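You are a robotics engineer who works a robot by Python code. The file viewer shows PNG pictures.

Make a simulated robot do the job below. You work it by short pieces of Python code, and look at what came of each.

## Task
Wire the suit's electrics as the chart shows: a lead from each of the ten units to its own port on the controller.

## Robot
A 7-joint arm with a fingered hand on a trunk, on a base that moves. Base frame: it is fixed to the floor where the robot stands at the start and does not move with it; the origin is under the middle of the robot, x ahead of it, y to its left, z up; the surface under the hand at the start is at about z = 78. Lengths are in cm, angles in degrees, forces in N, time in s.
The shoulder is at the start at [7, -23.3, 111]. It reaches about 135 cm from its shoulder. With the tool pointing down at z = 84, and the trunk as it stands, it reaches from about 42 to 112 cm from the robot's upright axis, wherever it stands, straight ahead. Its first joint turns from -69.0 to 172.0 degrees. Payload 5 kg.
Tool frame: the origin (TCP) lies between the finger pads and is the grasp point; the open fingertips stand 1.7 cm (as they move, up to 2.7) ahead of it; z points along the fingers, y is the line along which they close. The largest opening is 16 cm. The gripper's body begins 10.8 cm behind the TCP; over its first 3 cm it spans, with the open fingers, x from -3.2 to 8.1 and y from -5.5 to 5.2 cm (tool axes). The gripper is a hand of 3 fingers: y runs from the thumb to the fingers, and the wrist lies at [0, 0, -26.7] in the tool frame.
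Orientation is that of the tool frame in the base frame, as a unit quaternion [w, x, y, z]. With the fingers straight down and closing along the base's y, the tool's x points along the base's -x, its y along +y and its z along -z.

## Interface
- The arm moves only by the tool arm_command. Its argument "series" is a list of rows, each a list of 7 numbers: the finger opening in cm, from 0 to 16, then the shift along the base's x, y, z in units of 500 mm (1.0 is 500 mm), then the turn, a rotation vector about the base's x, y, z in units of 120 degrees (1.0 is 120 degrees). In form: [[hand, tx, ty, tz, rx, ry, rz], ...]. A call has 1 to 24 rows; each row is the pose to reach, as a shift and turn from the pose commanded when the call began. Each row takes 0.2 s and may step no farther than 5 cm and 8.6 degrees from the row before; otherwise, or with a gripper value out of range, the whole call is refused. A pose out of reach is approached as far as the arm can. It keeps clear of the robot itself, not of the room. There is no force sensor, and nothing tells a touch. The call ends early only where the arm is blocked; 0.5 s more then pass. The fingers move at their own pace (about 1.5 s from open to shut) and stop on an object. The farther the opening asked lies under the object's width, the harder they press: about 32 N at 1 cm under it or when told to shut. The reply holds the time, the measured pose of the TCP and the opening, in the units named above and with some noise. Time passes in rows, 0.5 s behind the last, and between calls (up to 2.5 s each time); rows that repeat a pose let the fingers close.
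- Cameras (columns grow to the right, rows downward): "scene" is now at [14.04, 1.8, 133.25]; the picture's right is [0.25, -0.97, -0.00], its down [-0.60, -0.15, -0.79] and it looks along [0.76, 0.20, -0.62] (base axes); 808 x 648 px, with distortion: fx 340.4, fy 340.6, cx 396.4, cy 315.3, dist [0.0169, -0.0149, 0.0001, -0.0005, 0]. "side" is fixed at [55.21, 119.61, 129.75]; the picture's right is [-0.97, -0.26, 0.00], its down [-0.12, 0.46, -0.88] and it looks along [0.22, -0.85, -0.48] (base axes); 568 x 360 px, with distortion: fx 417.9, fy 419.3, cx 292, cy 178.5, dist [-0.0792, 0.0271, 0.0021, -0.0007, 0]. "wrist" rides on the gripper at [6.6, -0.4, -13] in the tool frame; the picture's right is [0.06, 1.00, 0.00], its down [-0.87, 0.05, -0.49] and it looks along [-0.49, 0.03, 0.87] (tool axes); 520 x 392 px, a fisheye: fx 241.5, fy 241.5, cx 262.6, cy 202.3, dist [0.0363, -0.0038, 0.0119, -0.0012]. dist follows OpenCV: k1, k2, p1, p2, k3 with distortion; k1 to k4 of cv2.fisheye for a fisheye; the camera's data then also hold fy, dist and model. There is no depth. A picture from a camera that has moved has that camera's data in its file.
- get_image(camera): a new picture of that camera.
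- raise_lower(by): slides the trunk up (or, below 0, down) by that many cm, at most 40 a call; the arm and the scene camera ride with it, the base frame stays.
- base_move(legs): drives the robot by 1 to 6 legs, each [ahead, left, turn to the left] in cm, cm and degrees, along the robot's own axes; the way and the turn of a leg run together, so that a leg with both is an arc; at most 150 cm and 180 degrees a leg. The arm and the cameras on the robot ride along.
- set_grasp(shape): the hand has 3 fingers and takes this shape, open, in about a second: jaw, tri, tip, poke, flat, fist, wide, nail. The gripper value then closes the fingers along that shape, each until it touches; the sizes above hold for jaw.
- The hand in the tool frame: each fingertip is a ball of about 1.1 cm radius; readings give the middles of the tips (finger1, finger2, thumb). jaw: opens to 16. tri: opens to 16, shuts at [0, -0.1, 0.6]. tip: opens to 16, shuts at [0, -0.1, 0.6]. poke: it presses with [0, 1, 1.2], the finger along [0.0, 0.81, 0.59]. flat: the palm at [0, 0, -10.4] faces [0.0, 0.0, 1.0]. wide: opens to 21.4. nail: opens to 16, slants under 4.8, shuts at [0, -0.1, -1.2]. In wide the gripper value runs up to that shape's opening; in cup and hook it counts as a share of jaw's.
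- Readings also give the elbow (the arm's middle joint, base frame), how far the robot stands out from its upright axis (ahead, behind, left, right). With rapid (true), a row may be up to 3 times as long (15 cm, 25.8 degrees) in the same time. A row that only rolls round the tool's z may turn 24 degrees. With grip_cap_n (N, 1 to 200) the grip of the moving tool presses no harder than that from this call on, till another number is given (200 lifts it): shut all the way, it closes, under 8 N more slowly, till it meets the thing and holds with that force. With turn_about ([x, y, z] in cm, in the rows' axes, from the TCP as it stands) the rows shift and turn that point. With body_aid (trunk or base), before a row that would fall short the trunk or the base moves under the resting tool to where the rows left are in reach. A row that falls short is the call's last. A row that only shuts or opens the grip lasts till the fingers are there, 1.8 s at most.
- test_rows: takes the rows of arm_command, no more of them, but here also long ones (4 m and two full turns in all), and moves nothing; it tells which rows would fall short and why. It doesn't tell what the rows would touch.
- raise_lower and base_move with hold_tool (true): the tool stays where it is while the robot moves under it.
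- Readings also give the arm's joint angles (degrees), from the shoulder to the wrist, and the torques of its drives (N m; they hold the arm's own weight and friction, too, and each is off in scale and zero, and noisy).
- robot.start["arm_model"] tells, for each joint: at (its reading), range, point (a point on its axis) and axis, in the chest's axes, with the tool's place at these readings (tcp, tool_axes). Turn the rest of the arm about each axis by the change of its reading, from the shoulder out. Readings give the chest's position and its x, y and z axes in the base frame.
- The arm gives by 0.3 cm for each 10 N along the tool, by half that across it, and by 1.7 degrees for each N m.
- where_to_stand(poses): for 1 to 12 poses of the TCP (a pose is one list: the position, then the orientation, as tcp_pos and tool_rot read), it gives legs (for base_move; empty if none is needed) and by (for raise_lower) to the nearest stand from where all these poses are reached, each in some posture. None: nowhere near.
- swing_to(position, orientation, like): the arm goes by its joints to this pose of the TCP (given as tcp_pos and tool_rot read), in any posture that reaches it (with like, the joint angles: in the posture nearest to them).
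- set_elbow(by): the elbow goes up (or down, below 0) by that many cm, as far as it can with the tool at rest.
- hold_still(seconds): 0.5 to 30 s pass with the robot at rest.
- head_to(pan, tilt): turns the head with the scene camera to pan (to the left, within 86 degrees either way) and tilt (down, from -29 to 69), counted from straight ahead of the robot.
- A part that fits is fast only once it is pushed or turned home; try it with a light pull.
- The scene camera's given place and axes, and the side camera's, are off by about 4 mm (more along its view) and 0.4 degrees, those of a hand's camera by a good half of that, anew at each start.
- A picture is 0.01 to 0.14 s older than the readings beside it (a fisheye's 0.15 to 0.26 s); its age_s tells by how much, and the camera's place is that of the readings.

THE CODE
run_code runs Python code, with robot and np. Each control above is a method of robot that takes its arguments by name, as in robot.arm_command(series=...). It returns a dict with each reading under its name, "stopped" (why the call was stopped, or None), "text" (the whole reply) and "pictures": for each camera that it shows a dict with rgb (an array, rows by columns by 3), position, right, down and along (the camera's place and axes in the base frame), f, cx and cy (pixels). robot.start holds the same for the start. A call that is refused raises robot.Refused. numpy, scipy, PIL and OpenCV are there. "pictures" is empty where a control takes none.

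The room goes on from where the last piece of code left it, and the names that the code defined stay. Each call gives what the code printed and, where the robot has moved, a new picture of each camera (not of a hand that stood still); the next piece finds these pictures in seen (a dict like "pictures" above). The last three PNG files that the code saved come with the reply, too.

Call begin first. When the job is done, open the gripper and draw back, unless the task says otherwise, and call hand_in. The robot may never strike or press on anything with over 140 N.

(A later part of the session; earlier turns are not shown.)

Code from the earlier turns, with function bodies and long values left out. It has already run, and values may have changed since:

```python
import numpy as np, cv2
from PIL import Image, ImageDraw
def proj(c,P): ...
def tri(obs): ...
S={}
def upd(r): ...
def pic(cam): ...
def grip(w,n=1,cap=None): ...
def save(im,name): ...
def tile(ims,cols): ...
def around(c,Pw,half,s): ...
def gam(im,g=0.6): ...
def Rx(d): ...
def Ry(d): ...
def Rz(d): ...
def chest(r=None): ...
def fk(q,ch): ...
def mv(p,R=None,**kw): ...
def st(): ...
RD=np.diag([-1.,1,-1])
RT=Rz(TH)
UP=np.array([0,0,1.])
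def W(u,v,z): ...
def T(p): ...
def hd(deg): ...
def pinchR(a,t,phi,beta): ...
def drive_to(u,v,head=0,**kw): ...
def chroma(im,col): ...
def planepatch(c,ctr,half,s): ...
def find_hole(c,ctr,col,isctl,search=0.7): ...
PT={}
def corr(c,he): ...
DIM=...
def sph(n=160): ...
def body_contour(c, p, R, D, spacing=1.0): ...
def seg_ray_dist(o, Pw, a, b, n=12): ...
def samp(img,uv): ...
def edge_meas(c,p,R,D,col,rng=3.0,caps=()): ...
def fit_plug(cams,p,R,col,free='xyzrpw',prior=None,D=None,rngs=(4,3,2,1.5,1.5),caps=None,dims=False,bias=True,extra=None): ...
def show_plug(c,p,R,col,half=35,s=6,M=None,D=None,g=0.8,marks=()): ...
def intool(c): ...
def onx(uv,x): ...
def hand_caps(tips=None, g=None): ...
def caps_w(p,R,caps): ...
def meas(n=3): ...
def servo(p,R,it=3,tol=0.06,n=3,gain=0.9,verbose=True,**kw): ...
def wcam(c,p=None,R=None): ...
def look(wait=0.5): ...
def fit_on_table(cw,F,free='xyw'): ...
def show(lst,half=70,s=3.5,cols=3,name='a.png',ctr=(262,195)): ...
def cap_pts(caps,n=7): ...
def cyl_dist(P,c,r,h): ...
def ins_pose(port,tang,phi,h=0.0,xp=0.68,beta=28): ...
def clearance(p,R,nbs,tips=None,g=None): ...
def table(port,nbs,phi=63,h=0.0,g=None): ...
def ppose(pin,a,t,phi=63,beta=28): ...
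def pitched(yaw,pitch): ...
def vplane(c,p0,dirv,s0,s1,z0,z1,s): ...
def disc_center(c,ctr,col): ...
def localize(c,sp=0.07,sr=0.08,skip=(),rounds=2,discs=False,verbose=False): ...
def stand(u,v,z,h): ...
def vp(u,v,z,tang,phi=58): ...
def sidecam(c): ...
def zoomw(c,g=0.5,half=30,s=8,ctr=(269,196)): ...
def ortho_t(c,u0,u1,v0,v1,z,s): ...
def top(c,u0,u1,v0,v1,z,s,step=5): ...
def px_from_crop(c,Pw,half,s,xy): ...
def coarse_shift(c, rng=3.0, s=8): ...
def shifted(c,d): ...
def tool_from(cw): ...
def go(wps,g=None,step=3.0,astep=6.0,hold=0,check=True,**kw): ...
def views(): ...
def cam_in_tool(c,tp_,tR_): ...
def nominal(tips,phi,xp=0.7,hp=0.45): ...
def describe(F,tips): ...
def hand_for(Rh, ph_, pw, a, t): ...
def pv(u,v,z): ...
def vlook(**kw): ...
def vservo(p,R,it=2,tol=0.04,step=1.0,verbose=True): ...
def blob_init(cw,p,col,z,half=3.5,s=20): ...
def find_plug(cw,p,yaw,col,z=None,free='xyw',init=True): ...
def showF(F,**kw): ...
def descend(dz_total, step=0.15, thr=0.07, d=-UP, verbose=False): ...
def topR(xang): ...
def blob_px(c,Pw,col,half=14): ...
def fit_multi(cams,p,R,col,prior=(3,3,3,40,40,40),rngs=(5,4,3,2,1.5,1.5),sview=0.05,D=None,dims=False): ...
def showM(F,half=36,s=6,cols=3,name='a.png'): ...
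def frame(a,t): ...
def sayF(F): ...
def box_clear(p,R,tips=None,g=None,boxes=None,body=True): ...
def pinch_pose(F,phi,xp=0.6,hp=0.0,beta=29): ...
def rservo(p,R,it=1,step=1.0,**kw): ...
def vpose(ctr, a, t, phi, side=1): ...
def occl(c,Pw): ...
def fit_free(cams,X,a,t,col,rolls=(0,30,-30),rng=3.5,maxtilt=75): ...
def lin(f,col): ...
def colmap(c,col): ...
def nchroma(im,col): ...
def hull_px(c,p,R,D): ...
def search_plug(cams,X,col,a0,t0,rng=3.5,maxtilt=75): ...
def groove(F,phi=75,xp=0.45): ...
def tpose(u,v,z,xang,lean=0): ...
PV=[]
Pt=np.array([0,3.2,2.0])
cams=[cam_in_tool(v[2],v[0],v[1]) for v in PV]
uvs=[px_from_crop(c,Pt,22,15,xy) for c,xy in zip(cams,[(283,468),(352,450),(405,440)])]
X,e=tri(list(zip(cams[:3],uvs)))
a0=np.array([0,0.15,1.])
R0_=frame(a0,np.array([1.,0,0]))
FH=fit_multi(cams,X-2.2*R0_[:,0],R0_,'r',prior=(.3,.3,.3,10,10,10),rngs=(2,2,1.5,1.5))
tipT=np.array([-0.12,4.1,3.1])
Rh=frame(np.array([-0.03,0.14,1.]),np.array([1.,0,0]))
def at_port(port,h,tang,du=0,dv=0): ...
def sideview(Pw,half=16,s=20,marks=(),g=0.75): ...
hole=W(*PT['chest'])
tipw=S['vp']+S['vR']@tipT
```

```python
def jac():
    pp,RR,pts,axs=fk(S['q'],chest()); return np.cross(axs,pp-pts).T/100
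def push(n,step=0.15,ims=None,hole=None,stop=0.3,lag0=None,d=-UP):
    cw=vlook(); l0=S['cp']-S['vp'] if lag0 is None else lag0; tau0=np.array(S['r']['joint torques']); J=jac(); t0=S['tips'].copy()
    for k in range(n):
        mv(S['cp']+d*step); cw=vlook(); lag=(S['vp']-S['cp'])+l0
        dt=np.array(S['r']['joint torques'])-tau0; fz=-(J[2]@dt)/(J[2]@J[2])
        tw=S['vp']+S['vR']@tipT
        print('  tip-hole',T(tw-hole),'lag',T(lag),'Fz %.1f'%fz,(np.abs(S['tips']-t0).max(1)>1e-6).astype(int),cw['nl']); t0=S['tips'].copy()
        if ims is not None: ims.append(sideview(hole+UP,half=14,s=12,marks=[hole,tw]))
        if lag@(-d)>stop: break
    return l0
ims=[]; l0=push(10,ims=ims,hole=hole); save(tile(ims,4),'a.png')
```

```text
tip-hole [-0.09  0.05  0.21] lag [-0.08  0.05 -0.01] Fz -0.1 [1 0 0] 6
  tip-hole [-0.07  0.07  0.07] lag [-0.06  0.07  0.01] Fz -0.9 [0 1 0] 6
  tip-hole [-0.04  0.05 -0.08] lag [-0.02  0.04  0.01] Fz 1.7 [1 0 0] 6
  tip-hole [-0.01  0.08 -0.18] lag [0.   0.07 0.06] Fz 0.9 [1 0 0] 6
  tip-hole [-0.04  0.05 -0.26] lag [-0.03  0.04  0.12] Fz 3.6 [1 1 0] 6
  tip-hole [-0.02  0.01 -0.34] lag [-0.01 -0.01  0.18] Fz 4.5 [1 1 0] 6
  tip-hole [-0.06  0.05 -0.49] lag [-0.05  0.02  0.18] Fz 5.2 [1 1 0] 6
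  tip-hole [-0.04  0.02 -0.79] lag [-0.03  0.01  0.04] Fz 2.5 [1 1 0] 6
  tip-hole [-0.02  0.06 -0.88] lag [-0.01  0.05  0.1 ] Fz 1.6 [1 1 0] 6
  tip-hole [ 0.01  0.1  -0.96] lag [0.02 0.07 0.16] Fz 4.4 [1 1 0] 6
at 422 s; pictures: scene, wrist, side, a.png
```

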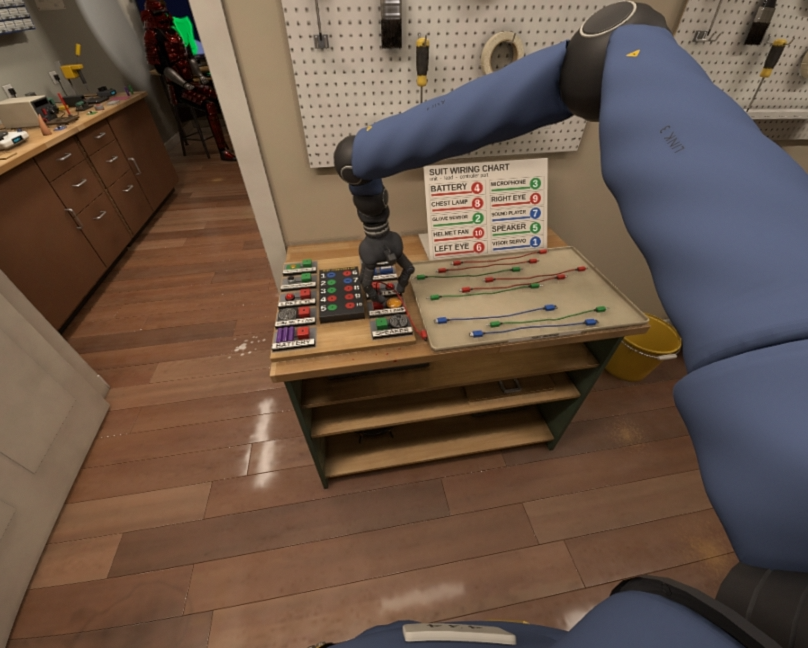

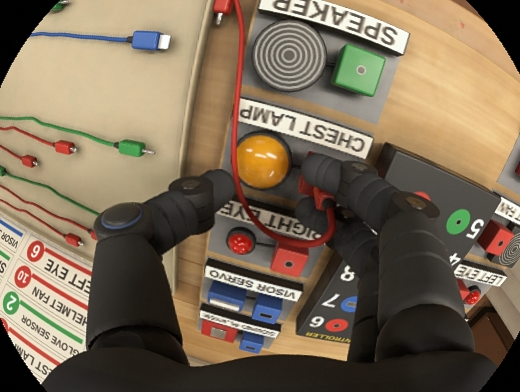

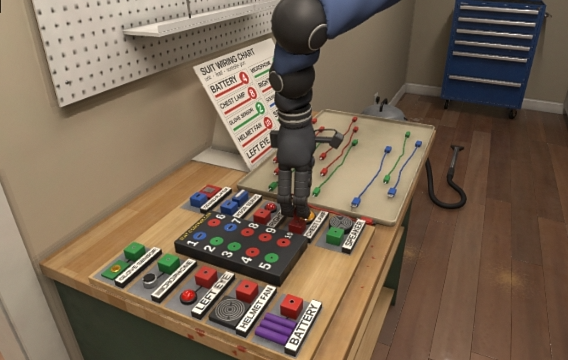

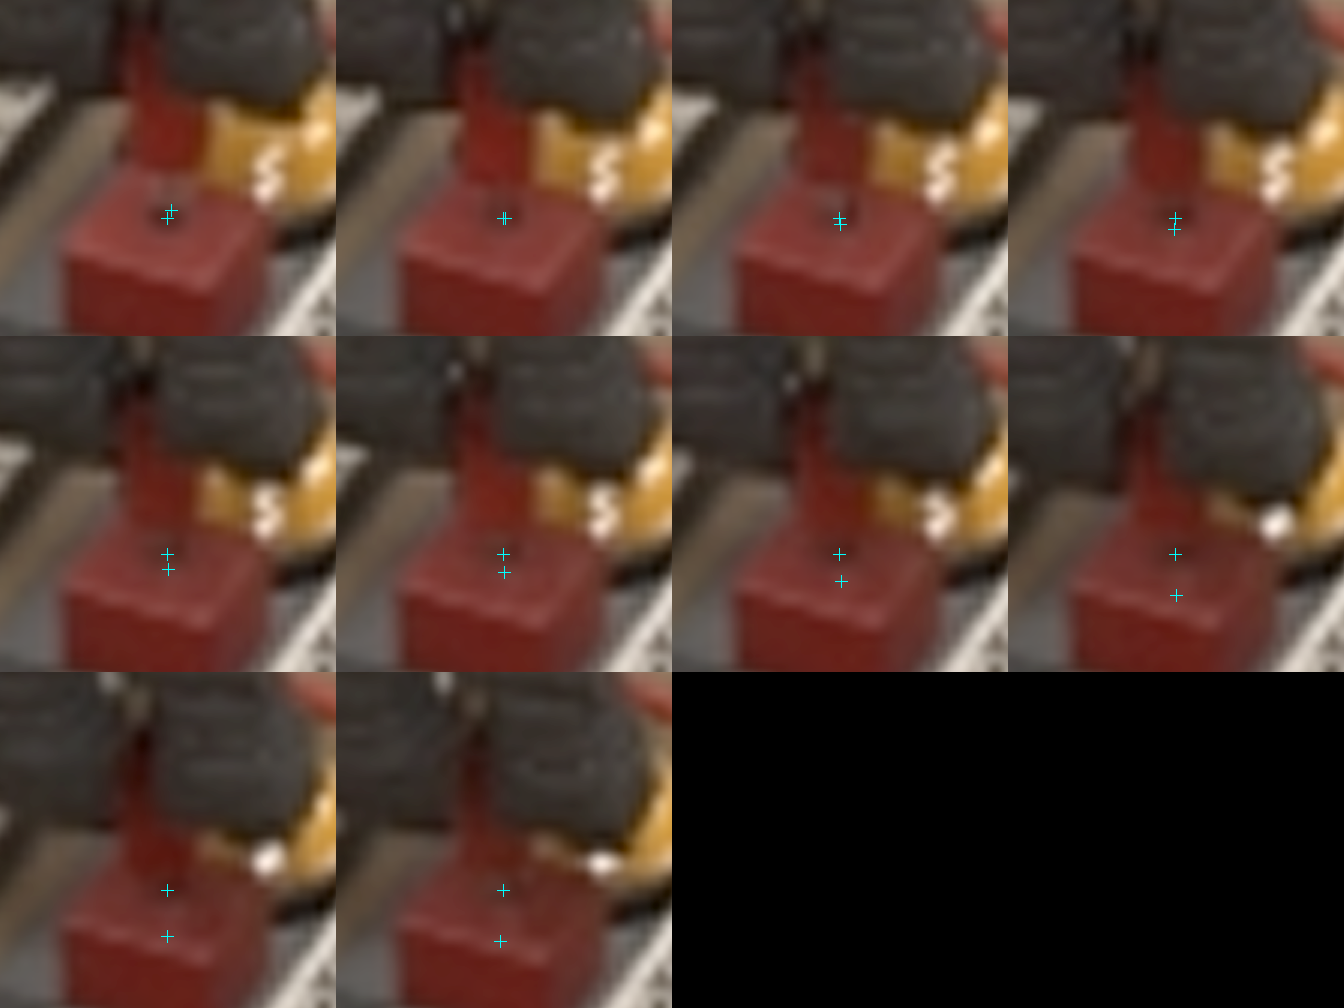

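```python
def avgpic(cam,n=4):
    cs=[pic(cam) for i in range(n)]; c=dict(cs[-1]); c['rgb']=np.mean([x['rgb'] for x in cs],0).round().astype(np.uint8); return c,np.std([x['rgb'].astype(float) for x in cs],0).mean()
c,sdv=avgpic('side'); print(sdv)
cw=vlook(); cs_=pic('scene'); cs_=localize(shifted(cs_,coarse_shift(cs_)),sp=.5,sr=.4,discs=True)
save(tile([sideview(hole+UP,half=16,s=16,g=0.6),gam(around(cs_,hole+UP,12,21.4),0.6),gam(around(cw,hole+2*UP,40,6.4),0.55)],3),'a.png')
```

```text
0.6410409101753975
at 423 s; pictures: scene, wrist, side, a.png
```

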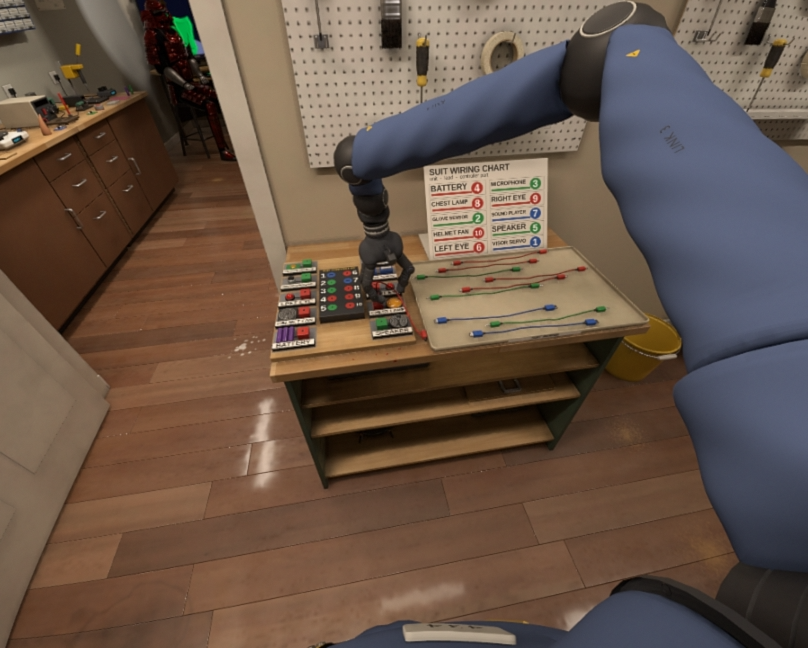

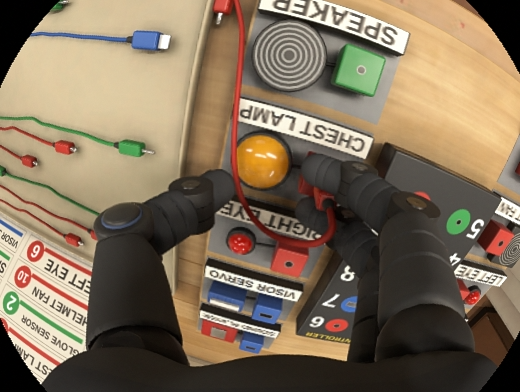

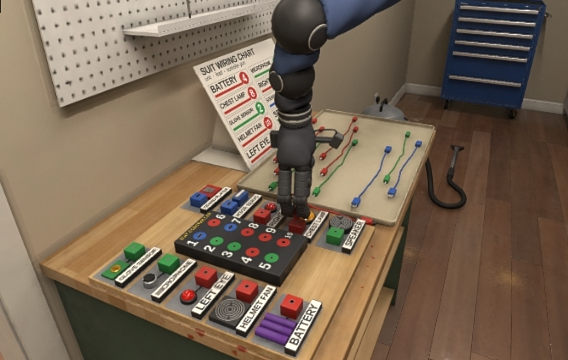

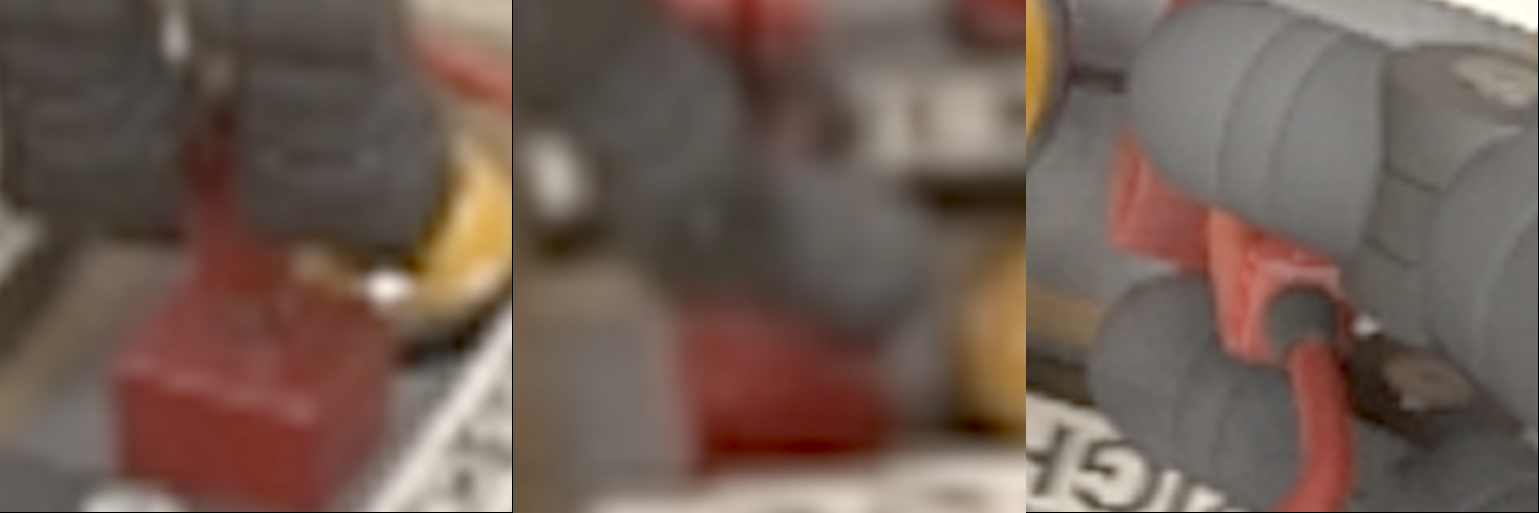

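```python
mv(S['cp']+[0,0,4],step=1)
go([tpose(58,66,91,-130),tpose(58,66,91,-62)],step=2,astep=7); cw=vlook(verbose=True)
c1_=sidecam(pic('side')); v1=(S['vp'].copy(),S['vR'].copy())
go([tpose(58,70,95,-62)],step=2,astep=7); cw=vlook(verbose=True)
c2_=sidecam(pic('side')); v2=(S['vp'].copy(),S['vR'].copy())
def plane_x(c,tp_,tR_,x,y0,y1,z0,z1,s):
    ct=cam_in_tool(c,tp_,tR_); Y=y0+(np.arange(int((y1-y0)*s))+.5)/s; Z=z0+(np.arange(int((z1-z0)*s))+.5)/s; ZZ,YY=np.meshgrid(Z,Y,indexing='ij')
    uv=proj(ct,np.stack([np.full(ZZ.size,x),YY.ravel(),ZZ.ravel()],1)).astype(np.float32)
    im=Image.fromarray(gam(cv2.remap(c['rgb'],uv[:,0].reshape(ZZ.shape),uv[:,1].reshape(ZZ.shape),cv2.INTER_CUBIC),0.7)); d=ImageDraw.Draw(im,'RGBA')
    for y in np.arange(np.ceil(y0),y1): d.line([((y-y0)*s,0),((y-y0)*s,im.size[1])],fill=(0,255,255,70)); d.text(((y-y0)*s+2,2),'%g'%y,fill='yellow')
    for z in np.arange(np.ceil(z0),z1): d.line([(0,(z-z0)*s),(im.size[0],(z-z0)*s)],fill=(0,255,255,70)); d.text((2,(z-z0)*s),'%g'%z,fill='yellow')
    return im
save(tile([plane_x(c1_,*v1,-0.1,-1,7,-4,5,70),plane_x(c2_,*v2,-0.1,-1,7,-4,5,70)],2),'a.png')
```

```text
loc ['p1', 'p6', 'p2', 'p7', 'p3', 'p8', 'p9', 'mic', 'visor', 'reye', 'chest', 'batt'] [-0.06 -0.1  -0.07  0.15 -0.04 -0.01] 0.06
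loc ['p1', 'p6', 'p2', 'p7', 'p3', 'p8', 'p4', 'p9', 'p10', 'glove', 'mic', 'leye', 'reye', 'chest', 'batt', 'speaker'] [-0.09 -0.08 -0.08  0.04 -0.11 -0.01] 0.07
at 430 s; pictures: scene, wrist, side, a.png
```

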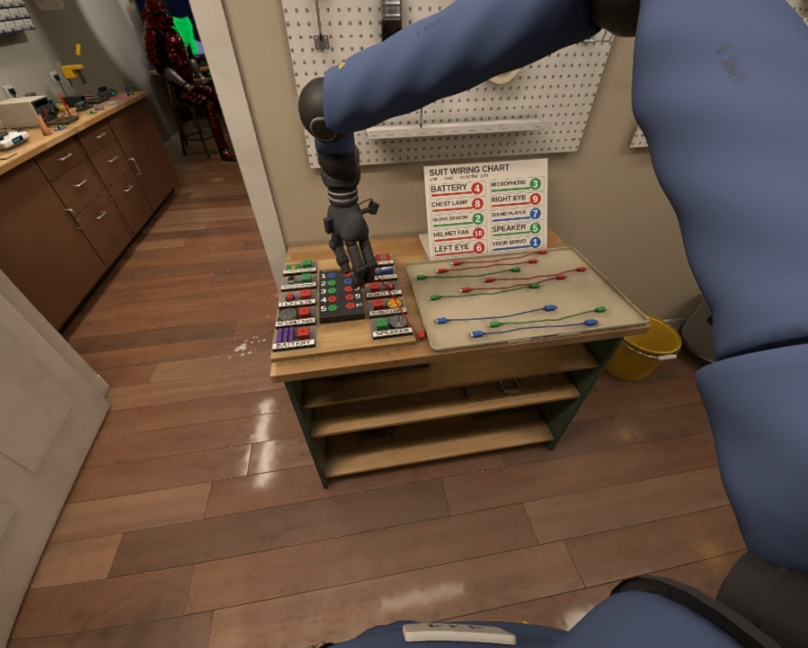

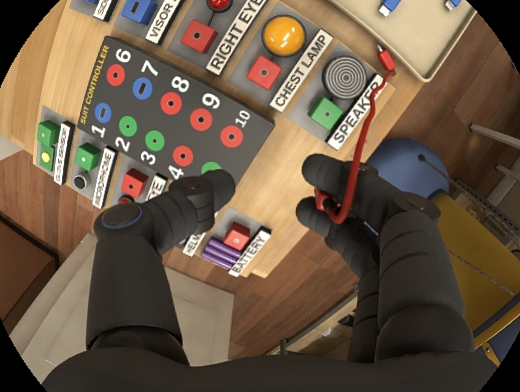

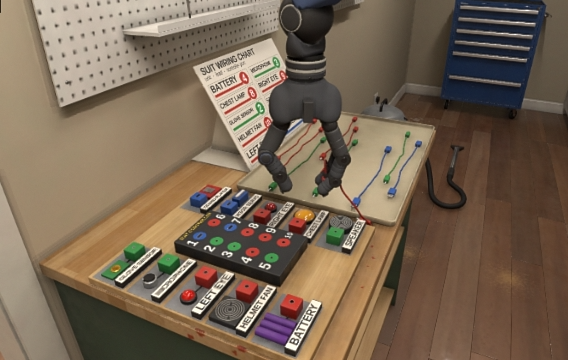

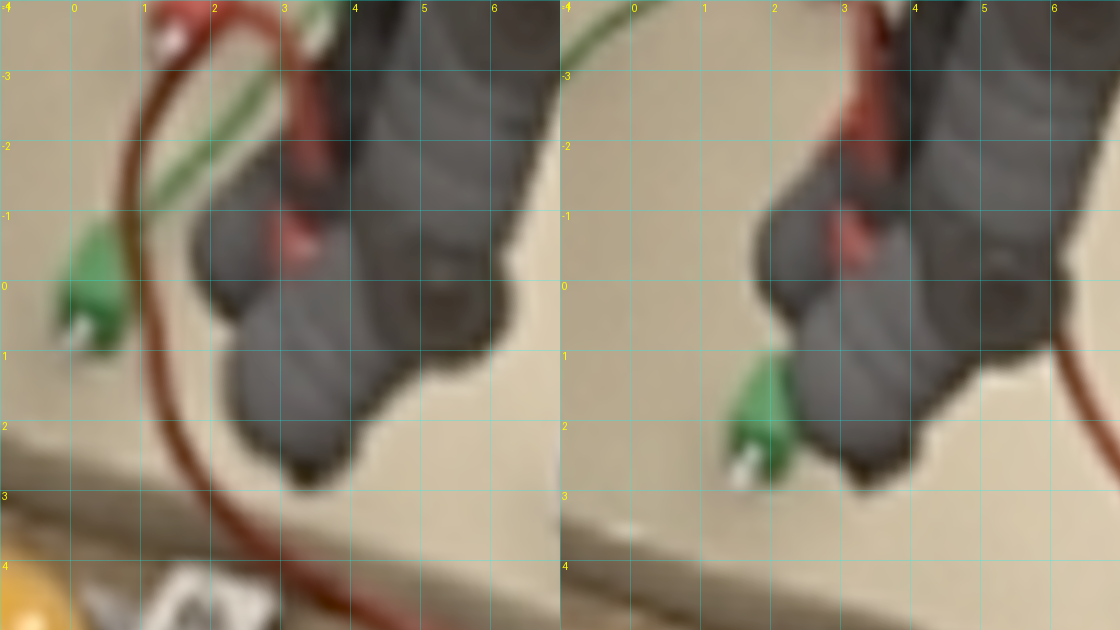

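```python
go([tpose(54,60,103,-110),tpose(50,53,112,-165),tpose(44,51.5,112,-180)],step=2,astep=7); upd(robot.hold_still(seconds=3))
cw,cs_,cd=views()
def vote(cams,X,col,rng=6,st_=0.3):
    g=np.arange(-rng,rng+.01,st_); G=np.stack(np.meshgrid(g,g,g,indexing='ij'),-1).reshape(-1,3)+X; sc=np.zeros(len(G))
    for c in cams:
        px=c['f']/np.linalg.norm(X-c['position']); cm=cv2.GaussianBlur(colmap(c,col),(0,0),0.55*px); sc+=np.log(samp(cm,proj(c,G))+0.05)
    return G[sc.argmax()],sc.max()
XB,s=vote([cs_,cd],W(40,54,88),'r'); print(T(XB),s)
```

```text
[41.73 52.77 88.9 ] -0.48066142201423645
at 439 s; pictures: scene, wrist, side
```

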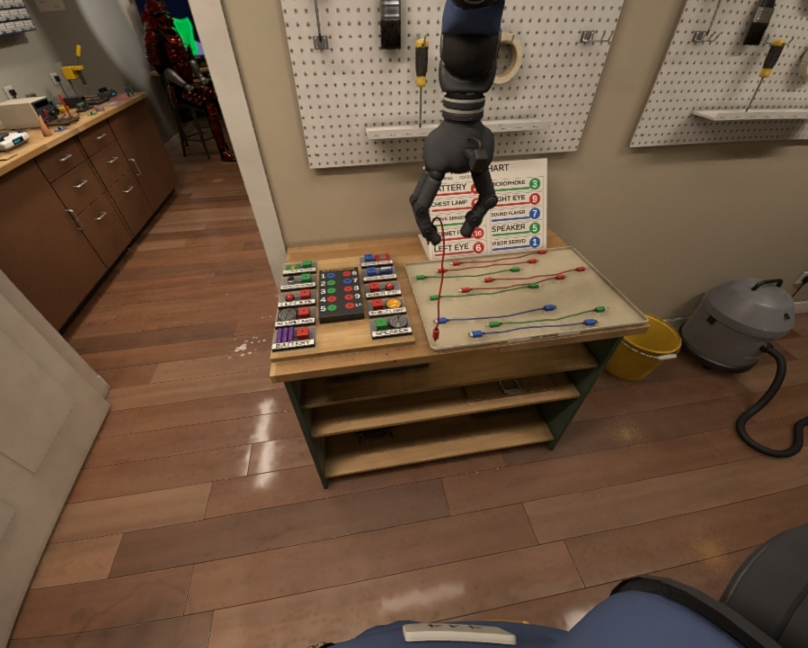

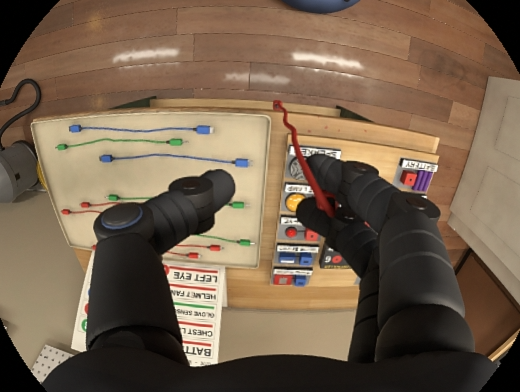

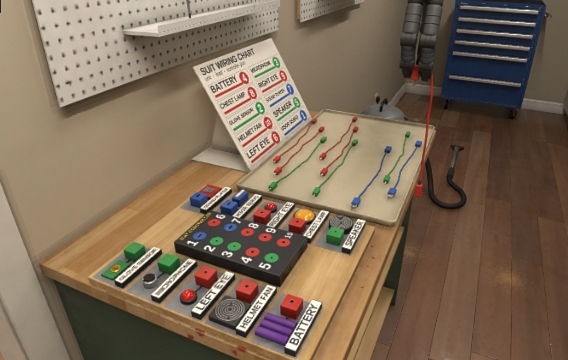

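```python
go([tpose(44.5,53.3,96,180),tpose(48,53,95.8,180),tpose(53,52.5,93.5,180),tpose(58,52,90,180),tpose(62,51.5,86,180),tpose(63.5,51.3,83.5,180)],step=1.5); upd(robot.hold_still(seconds=1))
LOG=[look()]
r=upd(robot.set_grasp(shape='poke')); print(r['fingertips']); LOG.append(look(1.5)); print(S['tips'])
save(tile([gam(c['rgb'],0.7) for c in LOG],2),'a.png')
```

```text
[[1.51, 2.45, -1.88], [-1.61, 2.14, -2.0], [-0.05, 3.03, -1.64]]
[[ 1.55  2.53 -2.18]
 [-1.46  2.24 -2.16]
 [ 0.01  3.1  -1.96]]
at 454 s; pictures: scene, wrist, side, a.png
```

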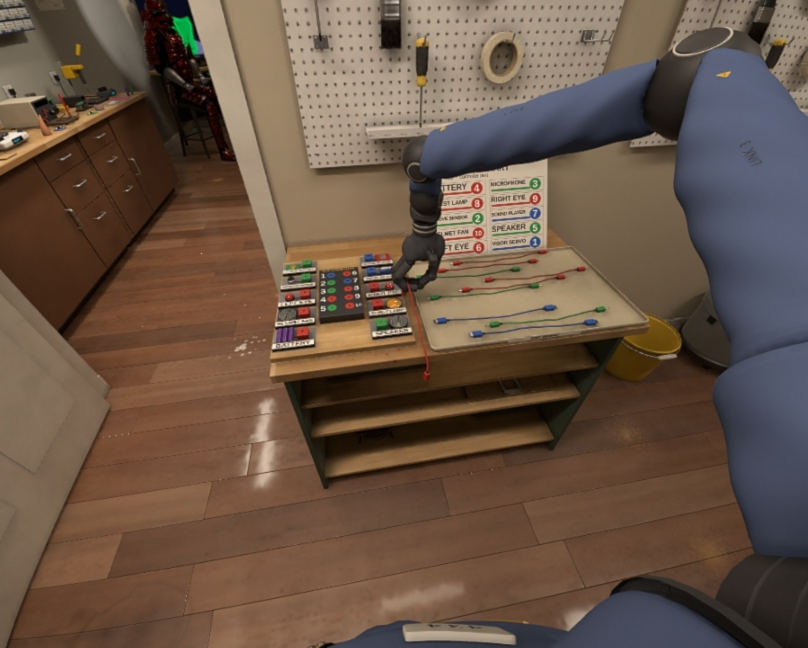

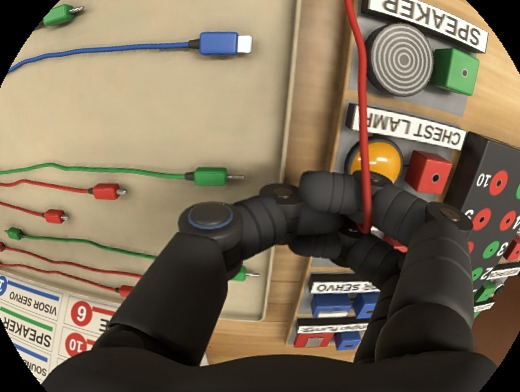

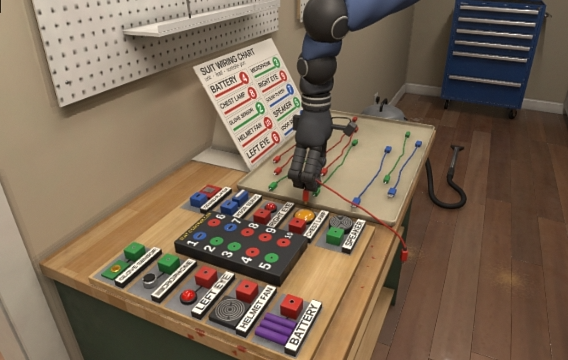

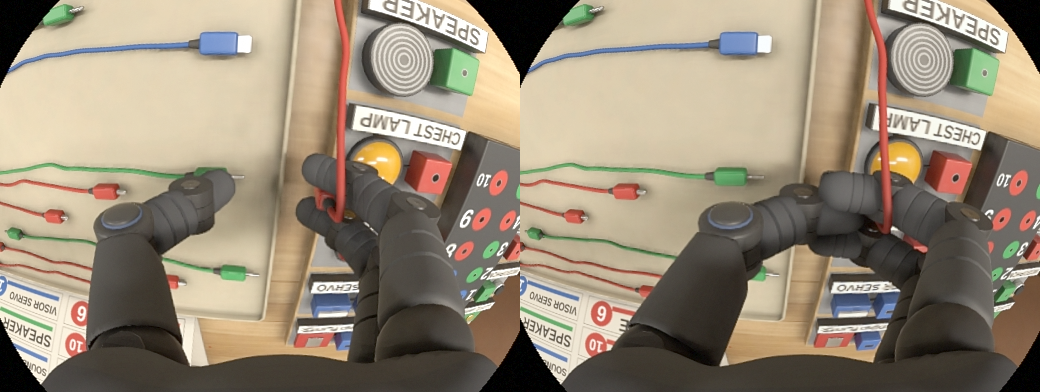

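```python
r=upd(robot.set_grasp(shape='jaw')); S['g']=16; LOG=[look(1.5)]; print(S['tips'])
save(tile([gam(LOG[0]['rgb'],0.7),sideview(S['mp']+W(0,4,0),half=45,s=5)],2),'a.png')
```

```text
[[ 1.48  9.    0.66]
 [-1.51  9.03  0.67]
 [ 0.03 -9.19  0.56]]
at 457 s; pictures: scene, wrist, side, a.png
```

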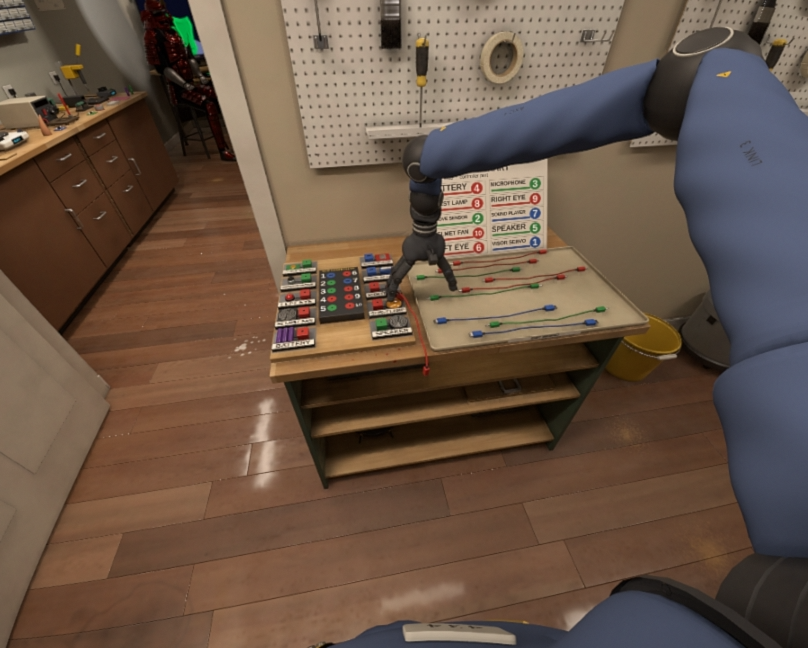

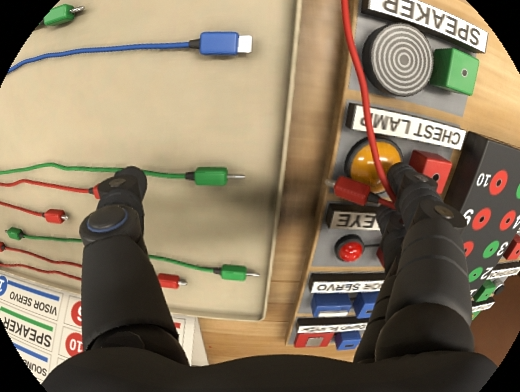

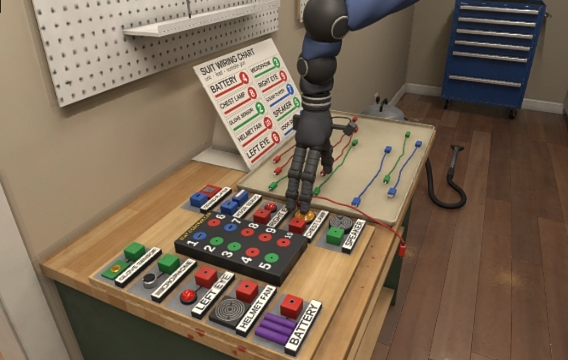

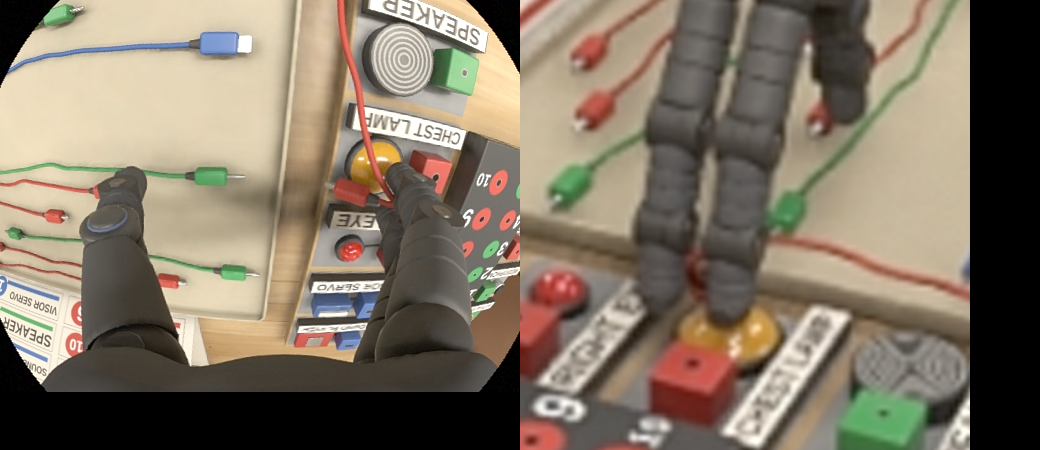

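```python
mv(S['cp']+W(0,1.5,2),step=0.7); mv(S['cp']+W(0,1.5,6),step=1.5)
cw,cs_,cd=views()
XB,s=vote([cs_,cd],W(42,54,74),'r',rng=4); print(T(XB),s)
save(tile([top(cw,42,72,48,72,81,20),sideview(W(52,56,79),half=60,s=5)],2),'a.png')
```

```text
[42.16 54.23 73.9 ] -0.155267845839262
at 463 s; pictures: scene, wrist, side, a.png
```

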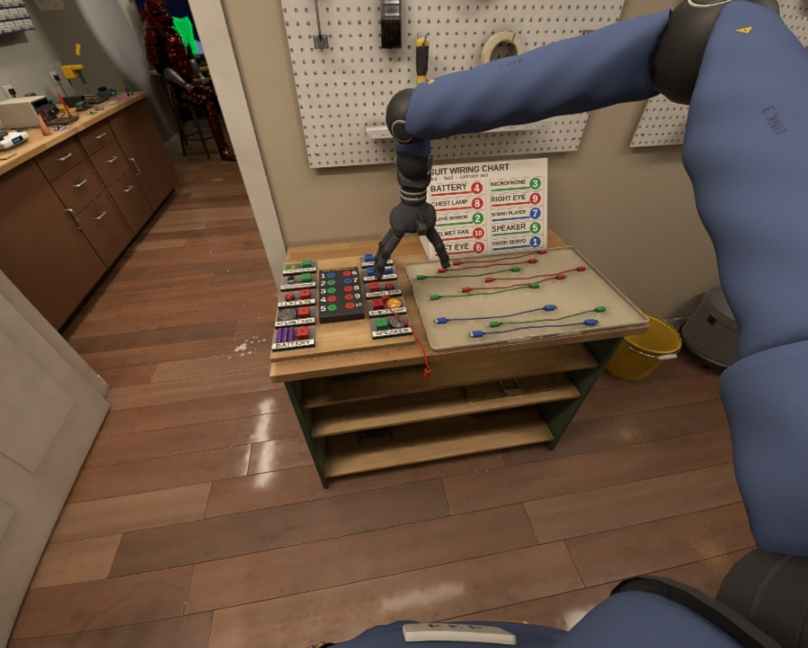

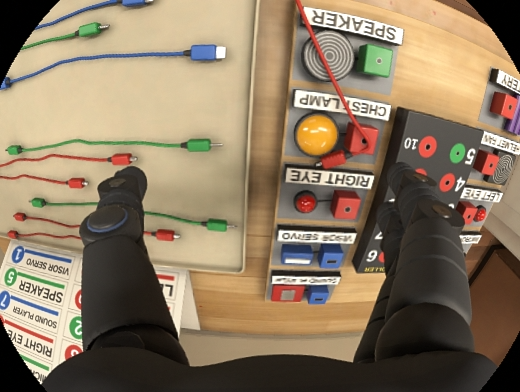

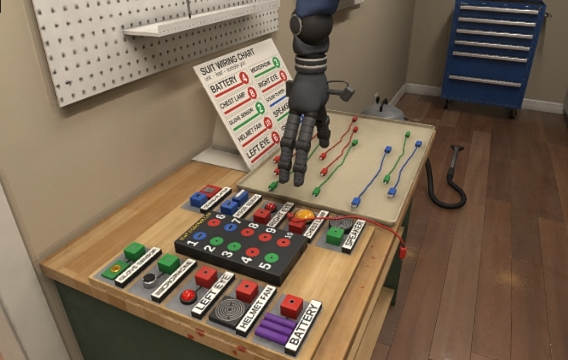

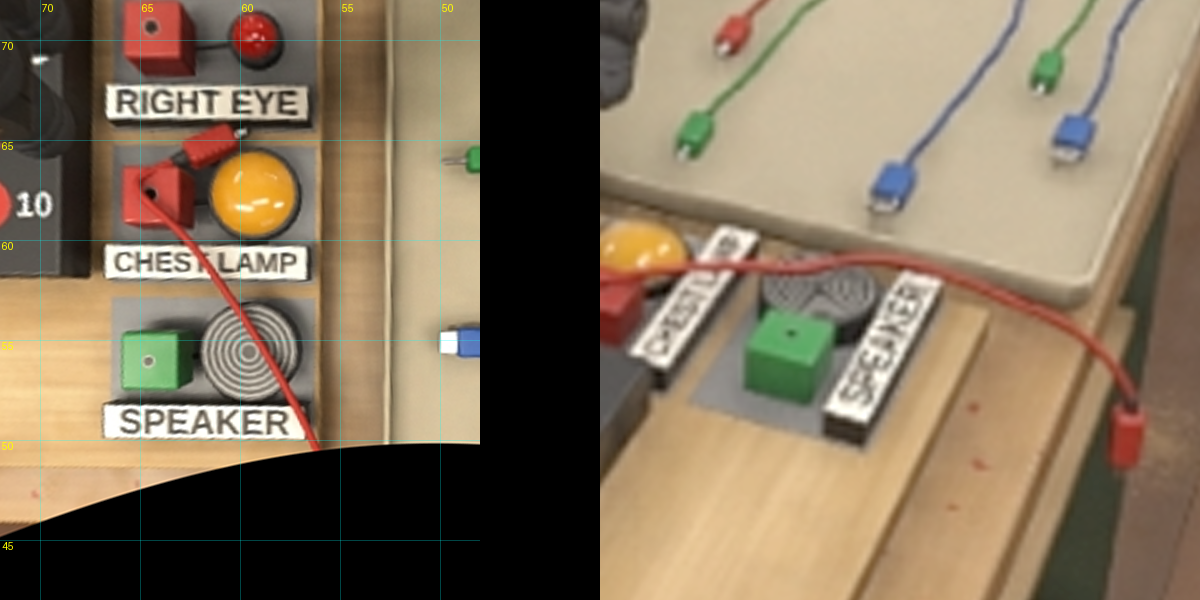

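```python
def survey(X,tang,col,spread=32,out=5.5,up=2.5,phi=55,g=7,a0=None):
    CA=[]
    for da,lat in [(0,0),(-spread,1),(spread,-1)]:
        t=hd(tang+da); side=np.cross(-UP,hd(tang))
        mv(*vpose(X+hd(tang)*out+side*lat*4+UP*up,-UP,t,phi),g=g); CA.append(look(0.8))
    F=fit_free(CA,X,-UP if a0 is None else a0,hd(tang),col,rolls=(0,),rng=2.5); showM(F,half=45,s=5); return F
go([tpose(45,54,92,180),vpose(XB+W(-6,0,8),-UP,hd(180),65)],g=7)
FB=survey(XB,180,'r')
for k in (45,-45):
    for phi in (65,75,85):
        G=dict(FB); G['R']=FB['R']@Rx(k); p,R=vpose(G['p']-0.45*G['R'][:,0],G['R'][:,0],G['R'][:,2],phi); p=p-R@[0,0.45,0]
        print(k,phi,T(G['R'][:,2]),box_clear(p,R,g=2.6,boxes=['table','tray']))
```

```text
plug [41.92 54.31 73.91] a [ 0.02  0.01 -1.  ] t [-0.97 -0.25 -0.02] n [65, 60, 61] rms 0.27 bias 0.76 sd [0.06 0.03 0.04 1.48 0.91 0.44]
45 65 [-0.86  0.51 -0.01] {'table': -1.15, 'tray': 2.64}
45 75 [-0.86  0.51 -0.01] {'table': -1.49, 'tray': 2.71}
45 85 [-0.86  0.51 -0.01] {'table': -1.86, 'tray': 2.77}
-45 65 [-0.51 -0.86 -0.02] {'table': -2.13, 'tray': -1.94}
-45 75 [-0.51 -0.86 -0.02] {'table': -2.2, 'tray': -2.14}
-45 85 [-0.51 -0.86 -0.02] {'table': -2.39, 'tray': -1.99}
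at 473 s; pictures: scene, wrist, side, a.png
```

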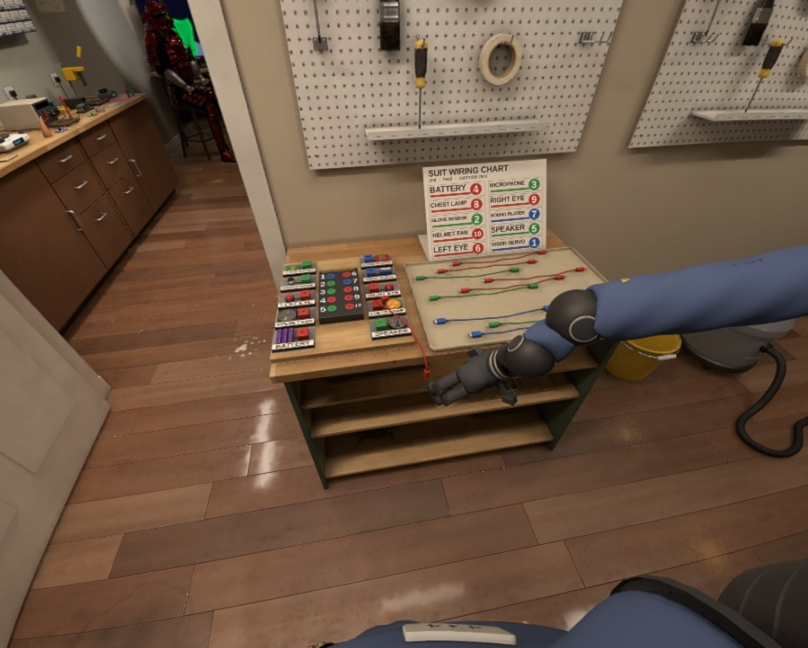

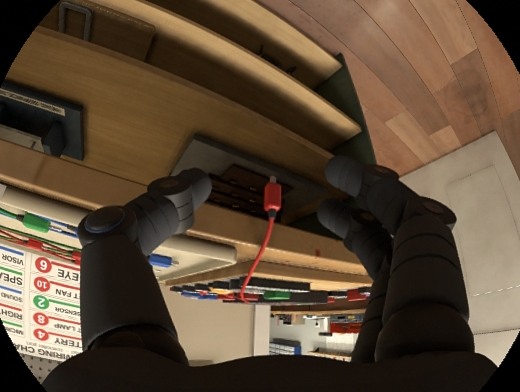

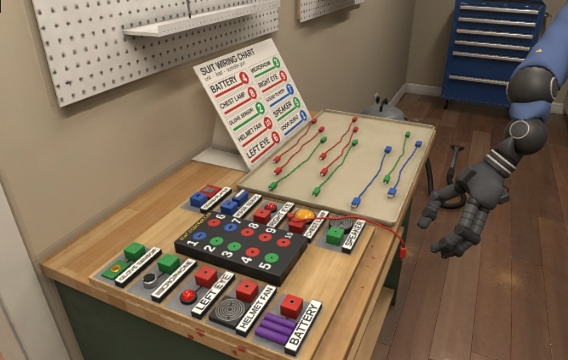

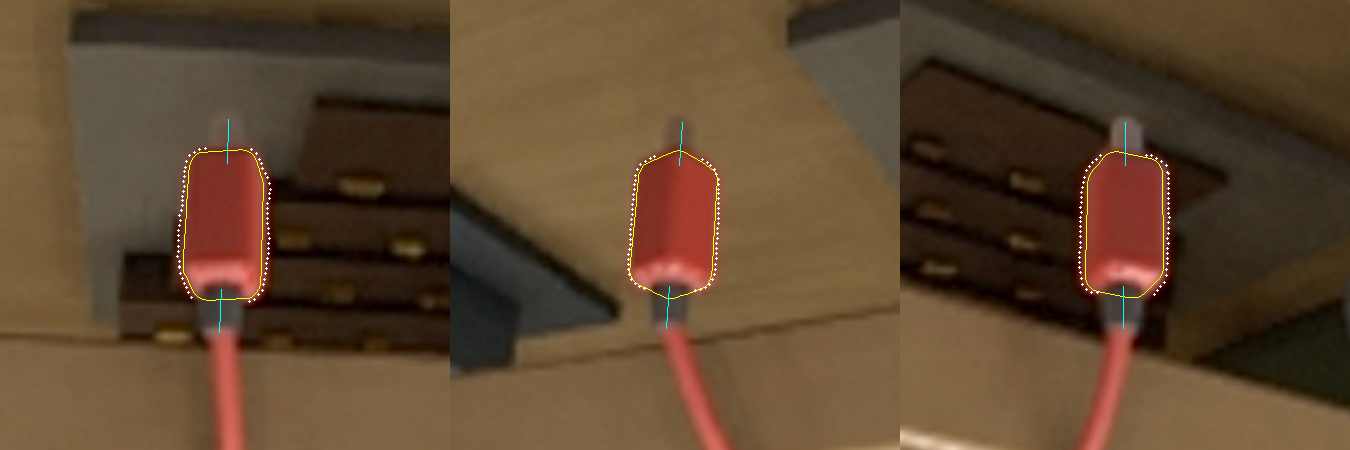

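```python
for k in 'rg': DIM[k].update(w=1.24,h=1.24,L=2.54)
def groove_geom(rho,phi,col='r',rf=0.93,rT=1.08):
    # plug cross-section rolled by rho in the tool's x-y plane; returns its centre (x,y) for even closing
    D=DIM[col]; hw,hh=D['w']/2,D['h']/2; c_,s_=np.cos(np.radians(rho)),np.sin(np.radians(rho)); Rm=np.array([[c_,-s_],[s_,c_]])
    def touch(x,r,sg):
        ys=sg*np.linspace(3,-0.5,351); q=np.stack([np.full(351,x),ys],1)@Rm; d=np.linalg.norm(np.maximum(np.abs(q)-[hh,hw],0),axis=1); k=np.argmax(d<r); return ys[k] if (d<r).any() else -sg*0.5
    e=1.5*np.sin(np.radians(phi)); best=min((abs(touch(e-cx,rf,1)-touch(-e-cx,rf,1)),cx) for cx in np.arange(-.4,.41,.02)); cx=best[1]
    yf=touch(e-cx,rf,1); yt=touch(-cx,rT,-1); cy=-(yf+yt)/2-0.05
    return cx,cy,yf+cy,yt+cy
def groove(F,rho,phi,xp=0.45):
    # tool x is turned by -rho (about the plug) from the plug's top direction
    Rp=F['R']@Rx(rho); a,t=Rp[:,0],Rp[:,2]; ph=np.radians(phi); x=a*np.cos(ph)+t*np.sin(ph); z=a*np.sin(ph)-t*np.cos(ph); R=np.stack([x,np.cross(z,x),z],1)
    n=F['R'][:,2]; rr=np.degrees(np.arctan2(n@R[:,1],n@t)); cx,cy,yf,yt=groove_geom(rr,phi,F['col'])
    return F['p']-xp*a-cx*t-R@[0,cy,0.55],R
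for rho in (15,22,30):
    print(rho,np.round(groove_geom(rho,70),2))
    for phi in (60,66,72):
        p,R=groove(FB,rho,phi); print('  ',phi,T(R[:,0]),[box_clear(p,R,g=g,boxes=['table'])['table'] for g in (2.4,1.8,0.5)])
```

```text
15 [ 0.08  0.33  1.35 -1.45]
   60 [-0.86  0.01 -0.52] [0.0, 0.01, 0.02]
   66 [-0.9   0.01 -0.43] [-0.02, -0.02, -0.01]
   72 [-0.94  0.01 -0.33] [-0.01, -0.01, 0.0]
22 [ 0.12  0.41  1.35 -1.45]
   60 [-0.85  0.12 -0.52] [-0.19, -0.15, -0.07]
   66 [-0.9   0.13 -0.42] [-0.19, -0.15, -0.06]
   72 [-0.94  0.13 -0.33] [-0.18, -0.14, -0.06]
30 [ 0.12  0.48  1.34 -1.44]
   60 [-0.82  0.24 -0.52] [-0.37, -0.29, -0.11]
   66 [-0.87  0.25 -0.42] [-0.37, -0.29, -0.12]
   72 [-0.91  0.26 -0.33] [-0.5, -0.42, -0.24]
at 473 s; pictures: none, as the robot has not moved
```

```python
p,R=groove(FB,24,68); p=p+W(-0.3,0,0)
back=hd(172)
S['off']=np.zeros(3)
mv(p+5*back+UP,R,g=2.6); cw=rservo(p+2.5*back,R)
FB=fit_multi(FB['cams']+[cw],FB['p'],FB['R'],'r',rngs=(3,2,1.5)); sayF(FB)
p,R=groove(FB,24,68); p=p+W(-0.3,0,0)
cw=rservo(p,R,step=0.5); LOG=[cw]; print(T(p-S['mp']),S['tips'].tolist()); st()
for w,cap in [(1.7,5),(1.2,5),(0.8,5),(0.3,5)]:
    grip(w,3,cap=cap); LOG.append(look()); print(w,cap,S['r']['grip_width'],S['tips'].tolist())
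save(tile([zoomw(c,ctr=(272,188)) for c in LOG],3),'a.png')
```

```text
plug [41.97 54.31 73.89] a [ 0.02 -0.   -1.  ] t [-0.98 -0.22 -0.02] n [66, 63, 63, 76] rms 0.26 bias 0.44 sd [0.06 0.03 0.04 1.03 0.79 0.34]
[ 0.15  0.06 -0.06] [[1.53, 2.36, 0.64], [-1.45, 2.35, 0.58], [0.03, -2.41, 0.58]]
t 481.1 p [49.44 46.31 74.95] err [-0.11  0.1   0.17] [-0.05  0.12  0.26] q [ 102.5   34.6 -124.4  129.   -67.1  -31.2  102.1] g 2.54
1.7 5 1.64 [[1.45, 1.84, 0.63], [-1.53, 1.87, 0.59], [0.02, -2.09, 0.55]]
1.2 5 1.22 [[1.5, 1.55, 0.65], [-1.46, 1.47, 0.61], [-0.05, -1.74, 0.42]]
0.8 5 0.98 [[1.56, 1.21, 0.54], [-1.51, 1.39, 0.63], [-0.03, -1.53, 0.4]]
0.3 5 0.97 [[1.56, 1.21, 0.54], [-1.51, 1.39, 0.63], [-0.03, -1.53, 0.4]]
at 488 s; pictures: scene, wrist, side, a.png
```

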